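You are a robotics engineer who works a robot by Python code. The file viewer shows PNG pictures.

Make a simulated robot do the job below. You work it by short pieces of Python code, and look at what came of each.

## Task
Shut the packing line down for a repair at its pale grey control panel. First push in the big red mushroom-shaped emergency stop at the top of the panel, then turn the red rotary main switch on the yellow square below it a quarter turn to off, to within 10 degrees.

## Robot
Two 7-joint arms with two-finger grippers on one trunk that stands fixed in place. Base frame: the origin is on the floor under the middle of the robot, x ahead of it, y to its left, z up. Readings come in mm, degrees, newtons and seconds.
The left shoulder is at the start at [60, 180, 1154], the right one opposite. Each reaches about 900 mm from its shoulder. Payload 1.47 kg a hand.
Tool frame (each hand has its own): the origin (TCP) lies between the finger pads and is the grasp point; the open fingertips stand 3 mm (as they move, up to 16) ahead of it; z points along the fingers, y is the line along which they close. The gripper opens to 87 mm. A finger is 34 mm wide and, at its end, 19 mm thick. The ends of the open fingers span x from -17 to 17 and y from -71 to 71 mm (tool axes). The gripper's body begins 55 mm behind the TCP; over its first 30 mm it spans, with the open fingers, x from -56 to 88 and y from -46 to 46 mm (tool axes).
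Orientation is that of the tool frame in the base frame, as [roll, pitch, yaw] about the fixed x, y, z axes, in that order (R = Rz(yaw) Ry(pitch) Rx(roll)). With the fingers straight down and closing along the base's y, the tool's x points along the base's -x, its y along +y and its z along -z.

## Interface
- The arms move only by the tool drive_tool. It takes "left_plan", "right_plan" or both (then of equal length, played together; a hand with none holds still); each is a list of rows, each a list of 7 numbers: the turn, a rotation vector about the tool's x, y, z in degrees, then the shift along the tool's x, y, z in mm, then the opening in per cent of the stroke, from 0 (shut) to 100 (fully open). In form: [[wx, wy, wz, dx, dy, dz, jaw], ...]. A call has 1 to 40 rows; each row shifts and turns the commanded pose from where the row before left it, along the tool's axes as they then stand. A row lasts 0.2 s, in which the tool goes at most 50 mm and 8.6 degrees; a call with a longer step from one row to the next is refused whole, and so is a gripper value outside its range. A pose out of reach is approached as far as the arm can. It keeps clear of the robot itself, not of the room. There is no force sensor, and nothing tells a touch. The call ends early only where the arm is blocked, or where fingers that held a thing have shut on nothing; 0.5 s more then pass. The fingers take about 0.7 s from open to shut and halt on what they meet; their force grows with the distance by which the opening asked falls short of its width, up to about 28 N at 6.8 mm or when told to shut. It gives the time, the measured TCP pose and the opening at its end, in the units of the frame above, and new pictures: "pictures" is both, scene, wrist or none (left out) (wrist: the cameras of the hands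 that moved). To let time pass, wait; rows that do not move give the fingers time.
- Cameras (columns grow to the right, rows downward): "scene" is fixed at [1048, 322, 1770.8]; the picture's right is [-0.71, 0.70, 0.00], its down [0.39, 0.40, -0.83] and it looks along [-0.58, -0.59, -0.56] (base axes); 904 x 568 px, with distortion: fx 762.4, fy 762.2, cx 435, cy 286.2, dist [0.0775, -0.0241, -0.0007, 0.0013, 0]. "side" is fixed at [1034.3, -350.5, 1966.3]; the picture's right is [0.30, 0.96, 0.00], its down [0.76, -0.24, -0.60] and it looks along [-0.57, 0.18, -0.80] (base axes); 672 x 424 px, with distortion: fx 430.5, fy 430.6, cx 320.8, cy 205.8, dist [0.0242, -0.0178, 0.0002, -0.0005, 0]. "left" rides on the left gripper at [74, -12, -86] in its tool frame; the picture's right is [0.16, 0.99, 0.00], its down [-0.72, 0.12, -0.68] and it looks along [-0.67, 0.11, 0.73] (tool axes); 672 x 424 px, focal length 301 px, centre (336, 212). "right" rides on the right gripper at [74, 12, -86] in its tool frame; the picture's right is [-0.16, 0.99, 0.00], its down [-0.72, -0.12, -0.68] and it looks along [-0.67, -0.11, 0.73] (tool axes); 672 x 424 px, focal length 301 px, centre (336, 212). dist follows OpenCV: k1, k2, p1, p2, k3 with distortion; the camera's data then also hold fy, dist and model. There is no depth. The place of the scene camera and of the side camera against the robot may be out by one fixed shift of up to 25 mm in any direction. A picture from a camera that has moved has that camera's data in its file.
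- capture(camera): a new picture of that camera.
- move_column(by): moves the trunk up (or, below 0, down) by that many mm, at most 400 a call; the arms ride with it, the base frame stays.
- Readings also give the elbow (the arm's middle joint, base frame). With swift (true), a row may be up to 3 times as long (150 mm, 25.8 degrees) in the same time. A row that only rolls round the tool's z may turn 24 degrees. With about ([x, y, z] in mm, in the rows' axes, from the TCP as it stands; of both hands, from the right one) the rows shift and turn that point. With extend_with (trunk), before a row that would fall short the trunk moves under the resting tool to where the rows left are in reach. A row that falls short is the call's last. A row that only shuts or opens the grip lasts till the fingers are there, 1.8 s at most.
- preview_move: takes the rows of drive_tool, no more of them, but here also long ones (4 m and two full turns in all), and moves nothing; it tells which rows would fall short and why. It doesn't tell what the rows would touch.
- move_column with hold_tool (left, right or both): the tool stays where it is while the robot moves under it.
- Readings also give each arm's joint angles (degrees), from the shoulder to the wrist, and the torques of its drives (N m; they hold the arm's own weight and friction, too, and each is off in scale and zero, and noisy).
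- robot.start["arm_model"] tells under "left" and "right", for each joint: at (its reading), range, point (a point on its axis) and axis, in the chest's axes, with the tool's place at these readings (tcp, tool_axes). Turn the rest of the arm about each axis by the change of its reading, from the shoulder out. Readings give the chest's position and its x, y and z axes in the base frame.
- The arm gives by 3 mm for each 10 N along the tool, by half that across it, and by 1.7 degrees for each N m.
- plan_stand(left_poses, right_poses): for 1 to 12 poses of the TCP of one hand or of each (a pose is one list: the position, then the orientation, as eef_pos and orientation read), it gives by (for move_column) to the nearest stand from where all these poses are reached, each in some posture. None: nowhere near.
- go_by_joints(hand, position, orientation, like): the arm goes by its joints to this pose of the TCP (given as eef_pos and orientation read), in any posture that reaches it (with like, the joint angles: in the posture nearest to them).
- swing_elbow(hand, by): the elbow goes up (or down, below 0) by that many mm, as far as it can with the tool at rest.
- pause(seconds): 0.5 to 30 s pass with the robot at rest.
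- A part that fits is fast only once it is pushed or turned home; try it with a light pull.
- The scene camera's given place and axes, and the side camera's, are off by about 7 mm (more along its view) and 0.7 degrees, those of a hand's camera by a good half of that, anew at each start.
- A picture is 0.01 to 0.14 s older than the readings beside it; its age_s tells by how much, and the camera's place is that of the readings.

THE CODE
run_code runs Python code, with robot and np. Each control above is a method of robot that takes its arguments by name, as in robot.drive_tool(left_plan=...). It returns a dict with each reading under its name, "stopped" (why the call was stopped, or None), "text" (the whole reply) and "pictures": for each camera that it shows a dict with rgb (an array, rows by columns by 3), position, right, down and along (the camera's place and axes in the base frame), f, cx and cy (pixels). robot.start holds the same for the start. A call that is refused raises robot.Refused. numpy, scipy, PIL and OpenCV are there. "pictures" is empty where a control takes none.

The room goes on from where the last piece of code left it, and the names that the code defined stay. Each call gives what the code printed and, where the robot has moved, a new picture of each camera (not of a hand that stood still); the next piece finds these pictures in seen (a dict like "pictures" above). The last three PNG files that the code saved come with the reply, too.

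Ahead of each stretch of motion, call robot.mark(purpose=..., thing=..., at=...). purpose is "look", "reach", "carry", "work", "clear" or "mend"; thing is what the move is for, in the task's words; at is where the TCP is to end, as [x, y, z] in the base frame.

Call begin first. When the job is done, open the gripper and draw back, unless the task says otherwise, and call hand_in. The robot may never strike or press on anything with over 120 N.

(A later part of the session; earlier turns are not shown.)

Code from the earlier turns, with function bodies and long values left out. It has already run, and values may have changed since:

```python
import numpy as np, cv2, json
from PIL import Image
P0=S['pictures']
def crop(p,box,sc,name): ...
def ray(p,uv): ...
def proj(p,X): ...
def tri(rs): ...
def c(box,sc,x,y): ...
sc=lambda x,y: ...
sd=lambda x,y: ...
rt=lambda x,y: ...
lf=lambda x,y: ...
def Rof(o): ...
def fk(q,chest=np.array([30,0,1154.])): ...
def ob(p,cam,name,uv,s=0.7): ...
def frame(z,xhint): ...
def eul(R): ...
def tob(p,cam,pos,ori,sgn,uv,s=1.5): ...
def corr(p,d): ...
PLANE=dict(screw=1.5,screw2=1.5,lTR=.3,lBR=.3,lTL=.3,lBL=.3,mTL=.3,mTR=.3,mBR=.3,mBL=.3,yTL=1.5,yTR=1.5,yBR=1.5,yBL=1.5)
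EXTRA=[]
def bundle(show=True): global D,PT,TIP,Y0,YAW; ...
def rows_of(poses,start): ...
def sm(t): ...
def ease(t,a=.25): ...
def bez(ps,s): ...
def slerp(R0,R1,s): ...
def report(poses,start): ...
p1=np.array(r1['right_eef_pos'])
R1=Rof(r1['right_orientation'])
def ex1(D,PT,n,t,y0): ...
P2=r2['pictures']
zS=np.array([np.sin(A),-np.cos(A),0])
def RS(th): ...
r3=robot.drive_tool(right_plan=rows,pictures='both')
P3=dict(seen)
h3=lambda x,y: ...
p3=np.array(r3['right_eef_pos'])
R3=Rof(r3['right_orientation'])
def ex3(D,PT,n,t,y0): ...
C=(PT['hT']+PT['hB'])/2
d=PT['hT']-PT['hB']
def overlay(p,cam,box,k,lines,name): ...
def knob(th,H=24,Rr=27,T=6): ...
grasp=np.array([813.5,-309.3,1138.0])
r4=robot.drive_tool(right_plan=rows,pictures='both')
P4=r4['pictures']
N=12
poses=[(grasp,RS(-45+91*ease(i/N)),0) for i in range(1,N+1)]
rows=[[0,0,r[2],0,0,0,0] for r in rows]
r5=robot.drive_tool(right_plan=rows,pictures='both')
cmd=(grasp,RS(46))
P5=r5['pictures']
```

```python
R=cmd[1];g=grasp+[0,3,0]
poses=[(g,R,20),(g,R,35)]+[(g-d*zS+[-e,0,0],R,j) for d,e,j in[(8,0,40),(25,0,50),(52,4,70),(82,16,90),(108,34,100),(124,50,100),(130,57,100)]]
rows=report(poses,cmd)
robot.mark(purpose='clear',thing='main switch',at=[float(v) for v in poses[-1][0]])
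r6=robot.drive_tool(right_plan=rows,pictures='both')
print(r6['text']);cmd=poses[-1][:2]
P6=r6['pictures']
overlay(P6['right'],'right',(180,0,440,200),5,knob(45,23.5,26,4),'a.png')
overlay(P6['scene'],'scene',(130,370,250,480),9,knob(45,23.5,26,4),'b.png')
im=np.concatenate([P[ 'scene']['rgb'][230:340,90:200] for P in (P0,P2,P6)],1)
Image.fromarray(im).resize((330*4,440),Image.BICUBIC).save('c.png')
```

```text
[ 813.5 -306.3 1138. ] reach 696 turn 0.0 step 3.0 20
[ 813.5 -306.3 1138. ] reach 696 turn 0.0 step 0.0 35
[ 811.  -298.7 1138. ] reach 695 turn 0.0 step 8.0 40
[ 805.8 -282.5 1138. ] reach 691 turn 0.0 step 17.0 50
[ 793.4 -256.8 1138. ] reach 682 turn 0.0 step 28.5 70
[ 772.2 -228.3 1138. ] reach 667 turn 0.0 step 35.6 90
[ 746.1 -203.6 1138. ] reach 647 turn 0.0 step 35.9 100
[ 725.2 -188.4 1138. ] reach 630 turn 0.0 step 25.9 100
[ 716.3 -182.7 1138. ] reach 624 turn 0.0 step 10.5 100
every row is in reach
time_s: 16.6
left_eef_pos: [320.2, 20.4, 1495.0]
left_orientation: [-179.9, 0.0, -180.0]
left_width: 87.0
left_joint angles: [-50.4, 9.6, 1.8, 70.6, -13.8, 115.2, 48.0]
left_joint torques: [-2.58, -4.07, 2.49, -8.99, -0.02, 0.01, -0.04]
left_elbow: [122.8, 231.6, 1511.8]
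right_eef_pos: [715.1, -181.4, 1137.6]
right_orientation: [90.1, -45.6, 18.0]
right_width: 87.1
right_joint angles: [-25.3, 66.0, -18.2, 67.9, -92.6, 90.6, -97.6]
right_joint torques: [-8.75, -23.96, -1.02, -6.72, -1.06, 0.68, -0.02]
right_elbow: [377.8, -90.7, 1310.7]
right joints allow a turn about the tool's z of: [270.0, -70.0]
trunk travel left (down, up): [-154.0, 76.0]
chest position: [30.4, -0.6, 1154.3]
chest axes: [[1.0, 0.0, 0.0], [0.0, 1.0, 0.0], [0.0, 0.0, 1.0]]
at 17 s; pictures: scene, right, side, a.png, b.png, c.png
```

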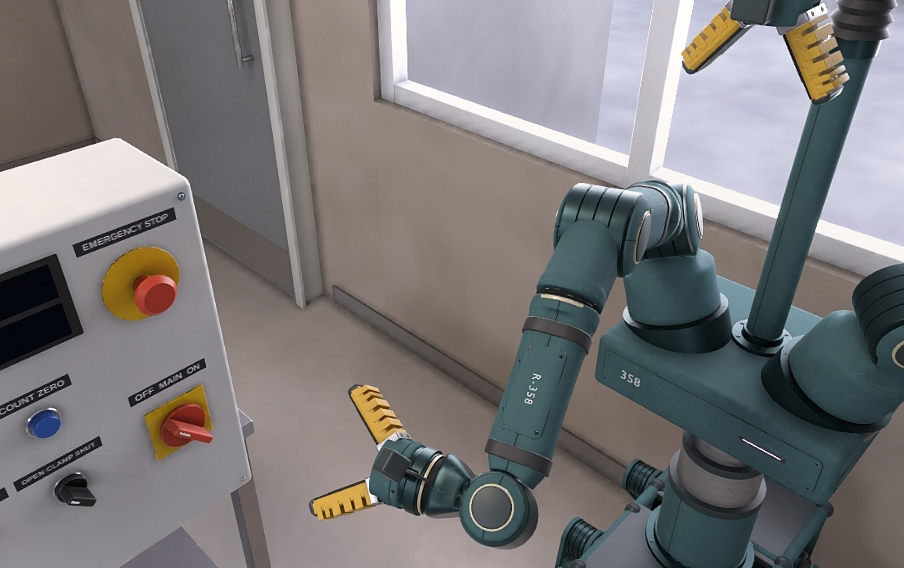

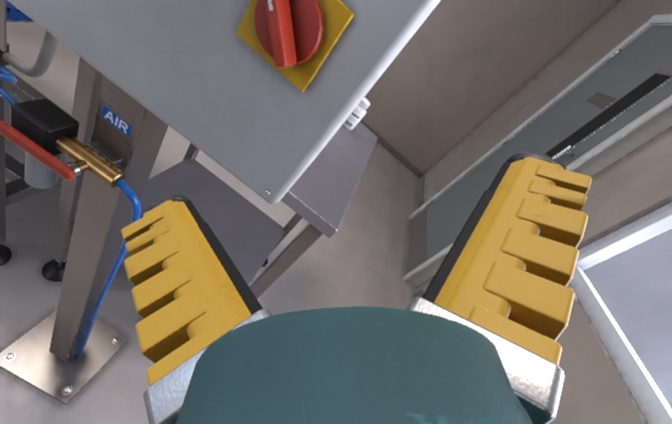

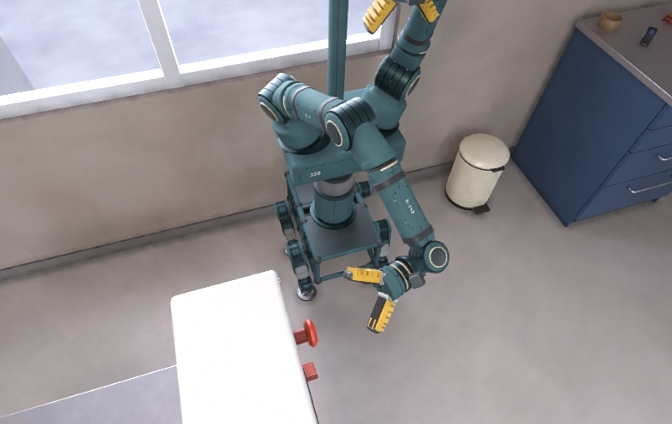

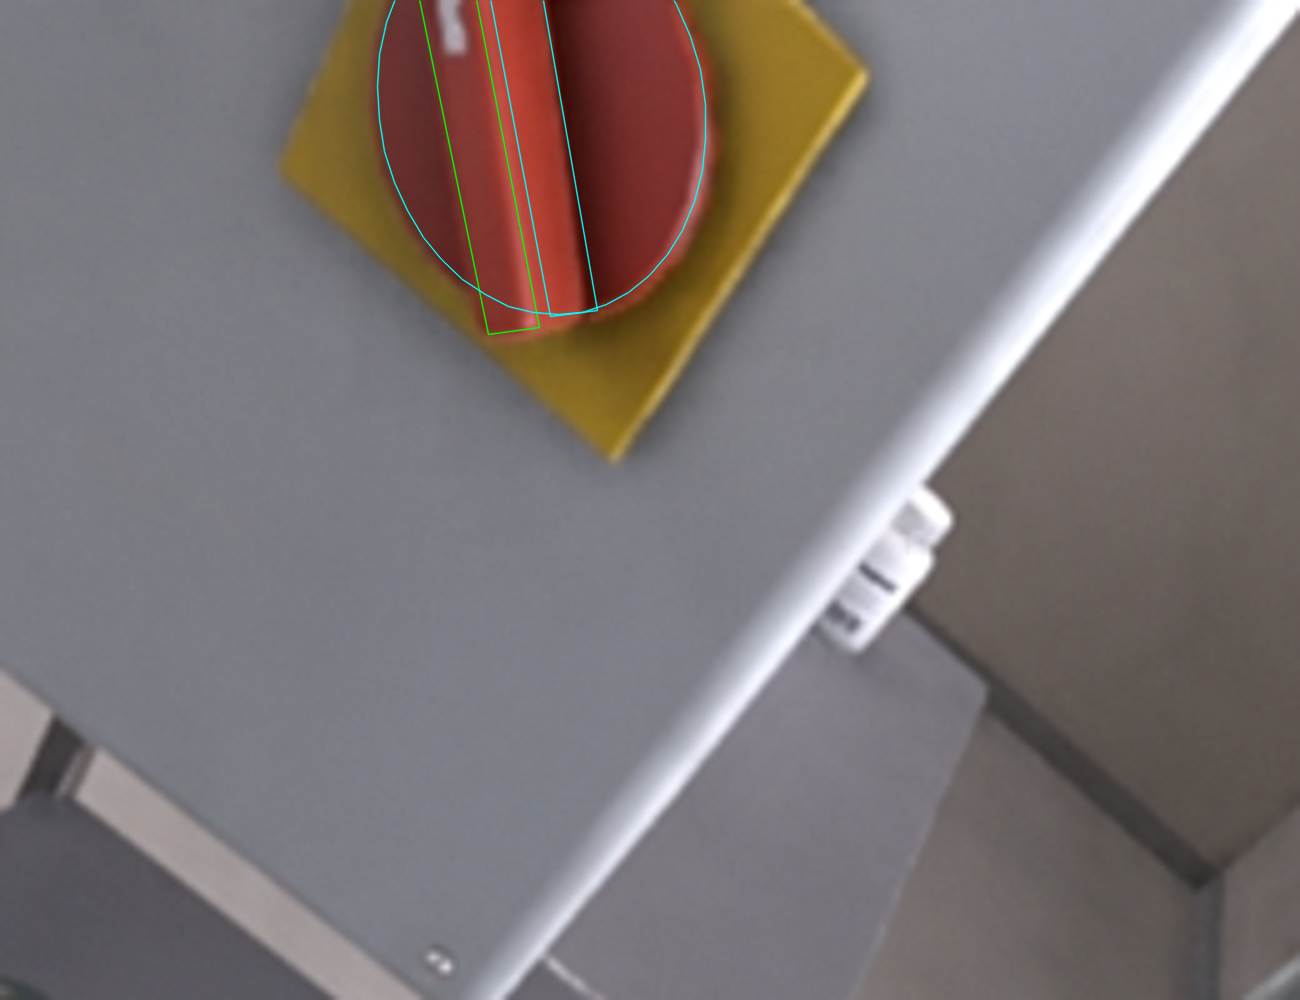

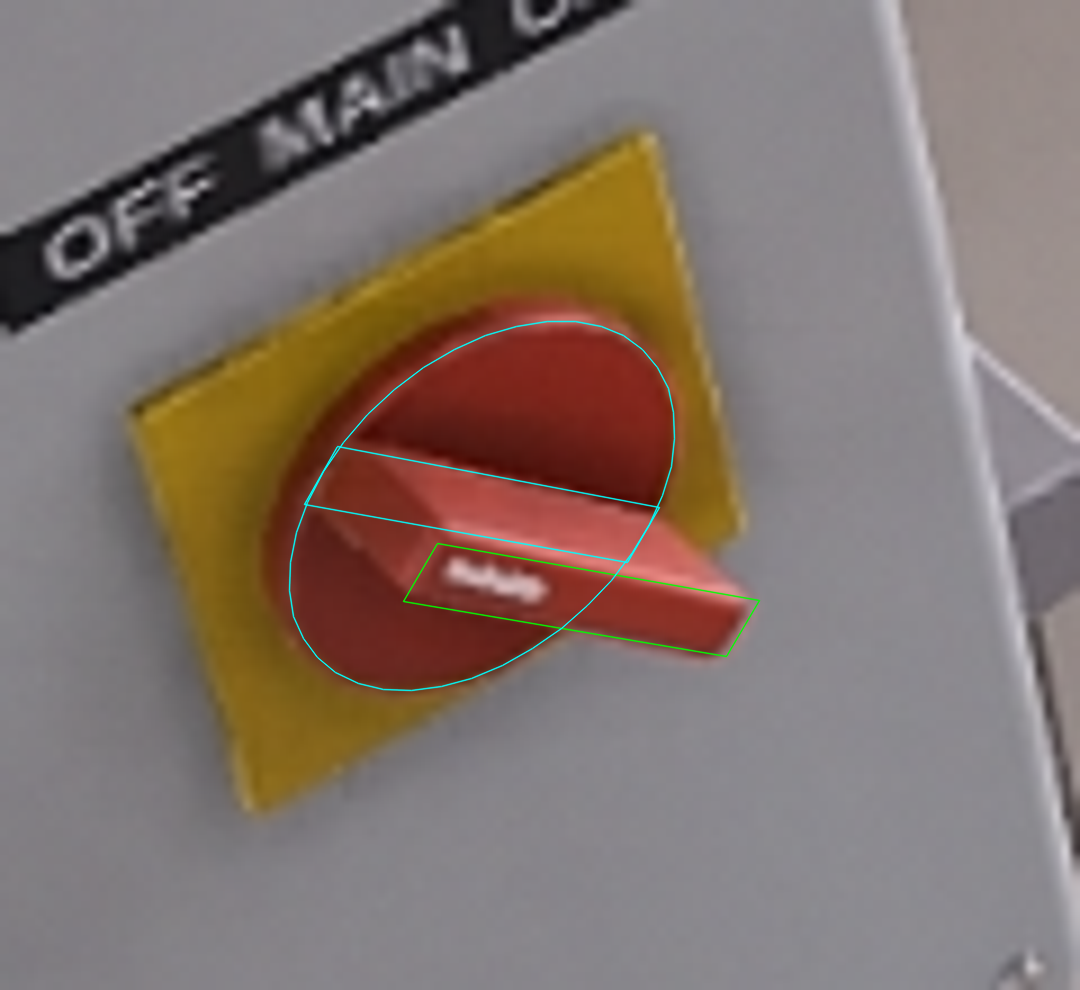

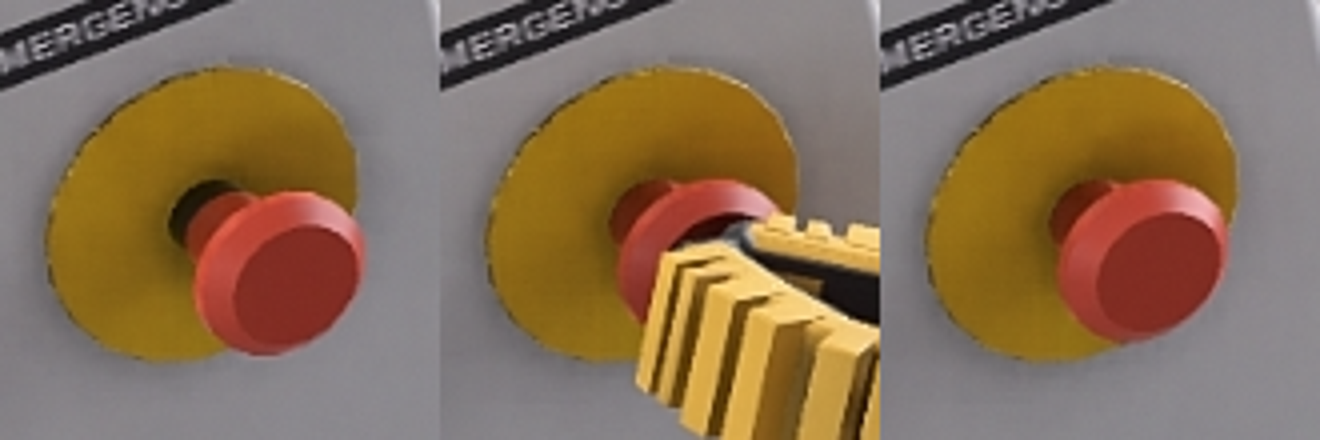

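Request:
hand_in()

```text
Handed in.
```

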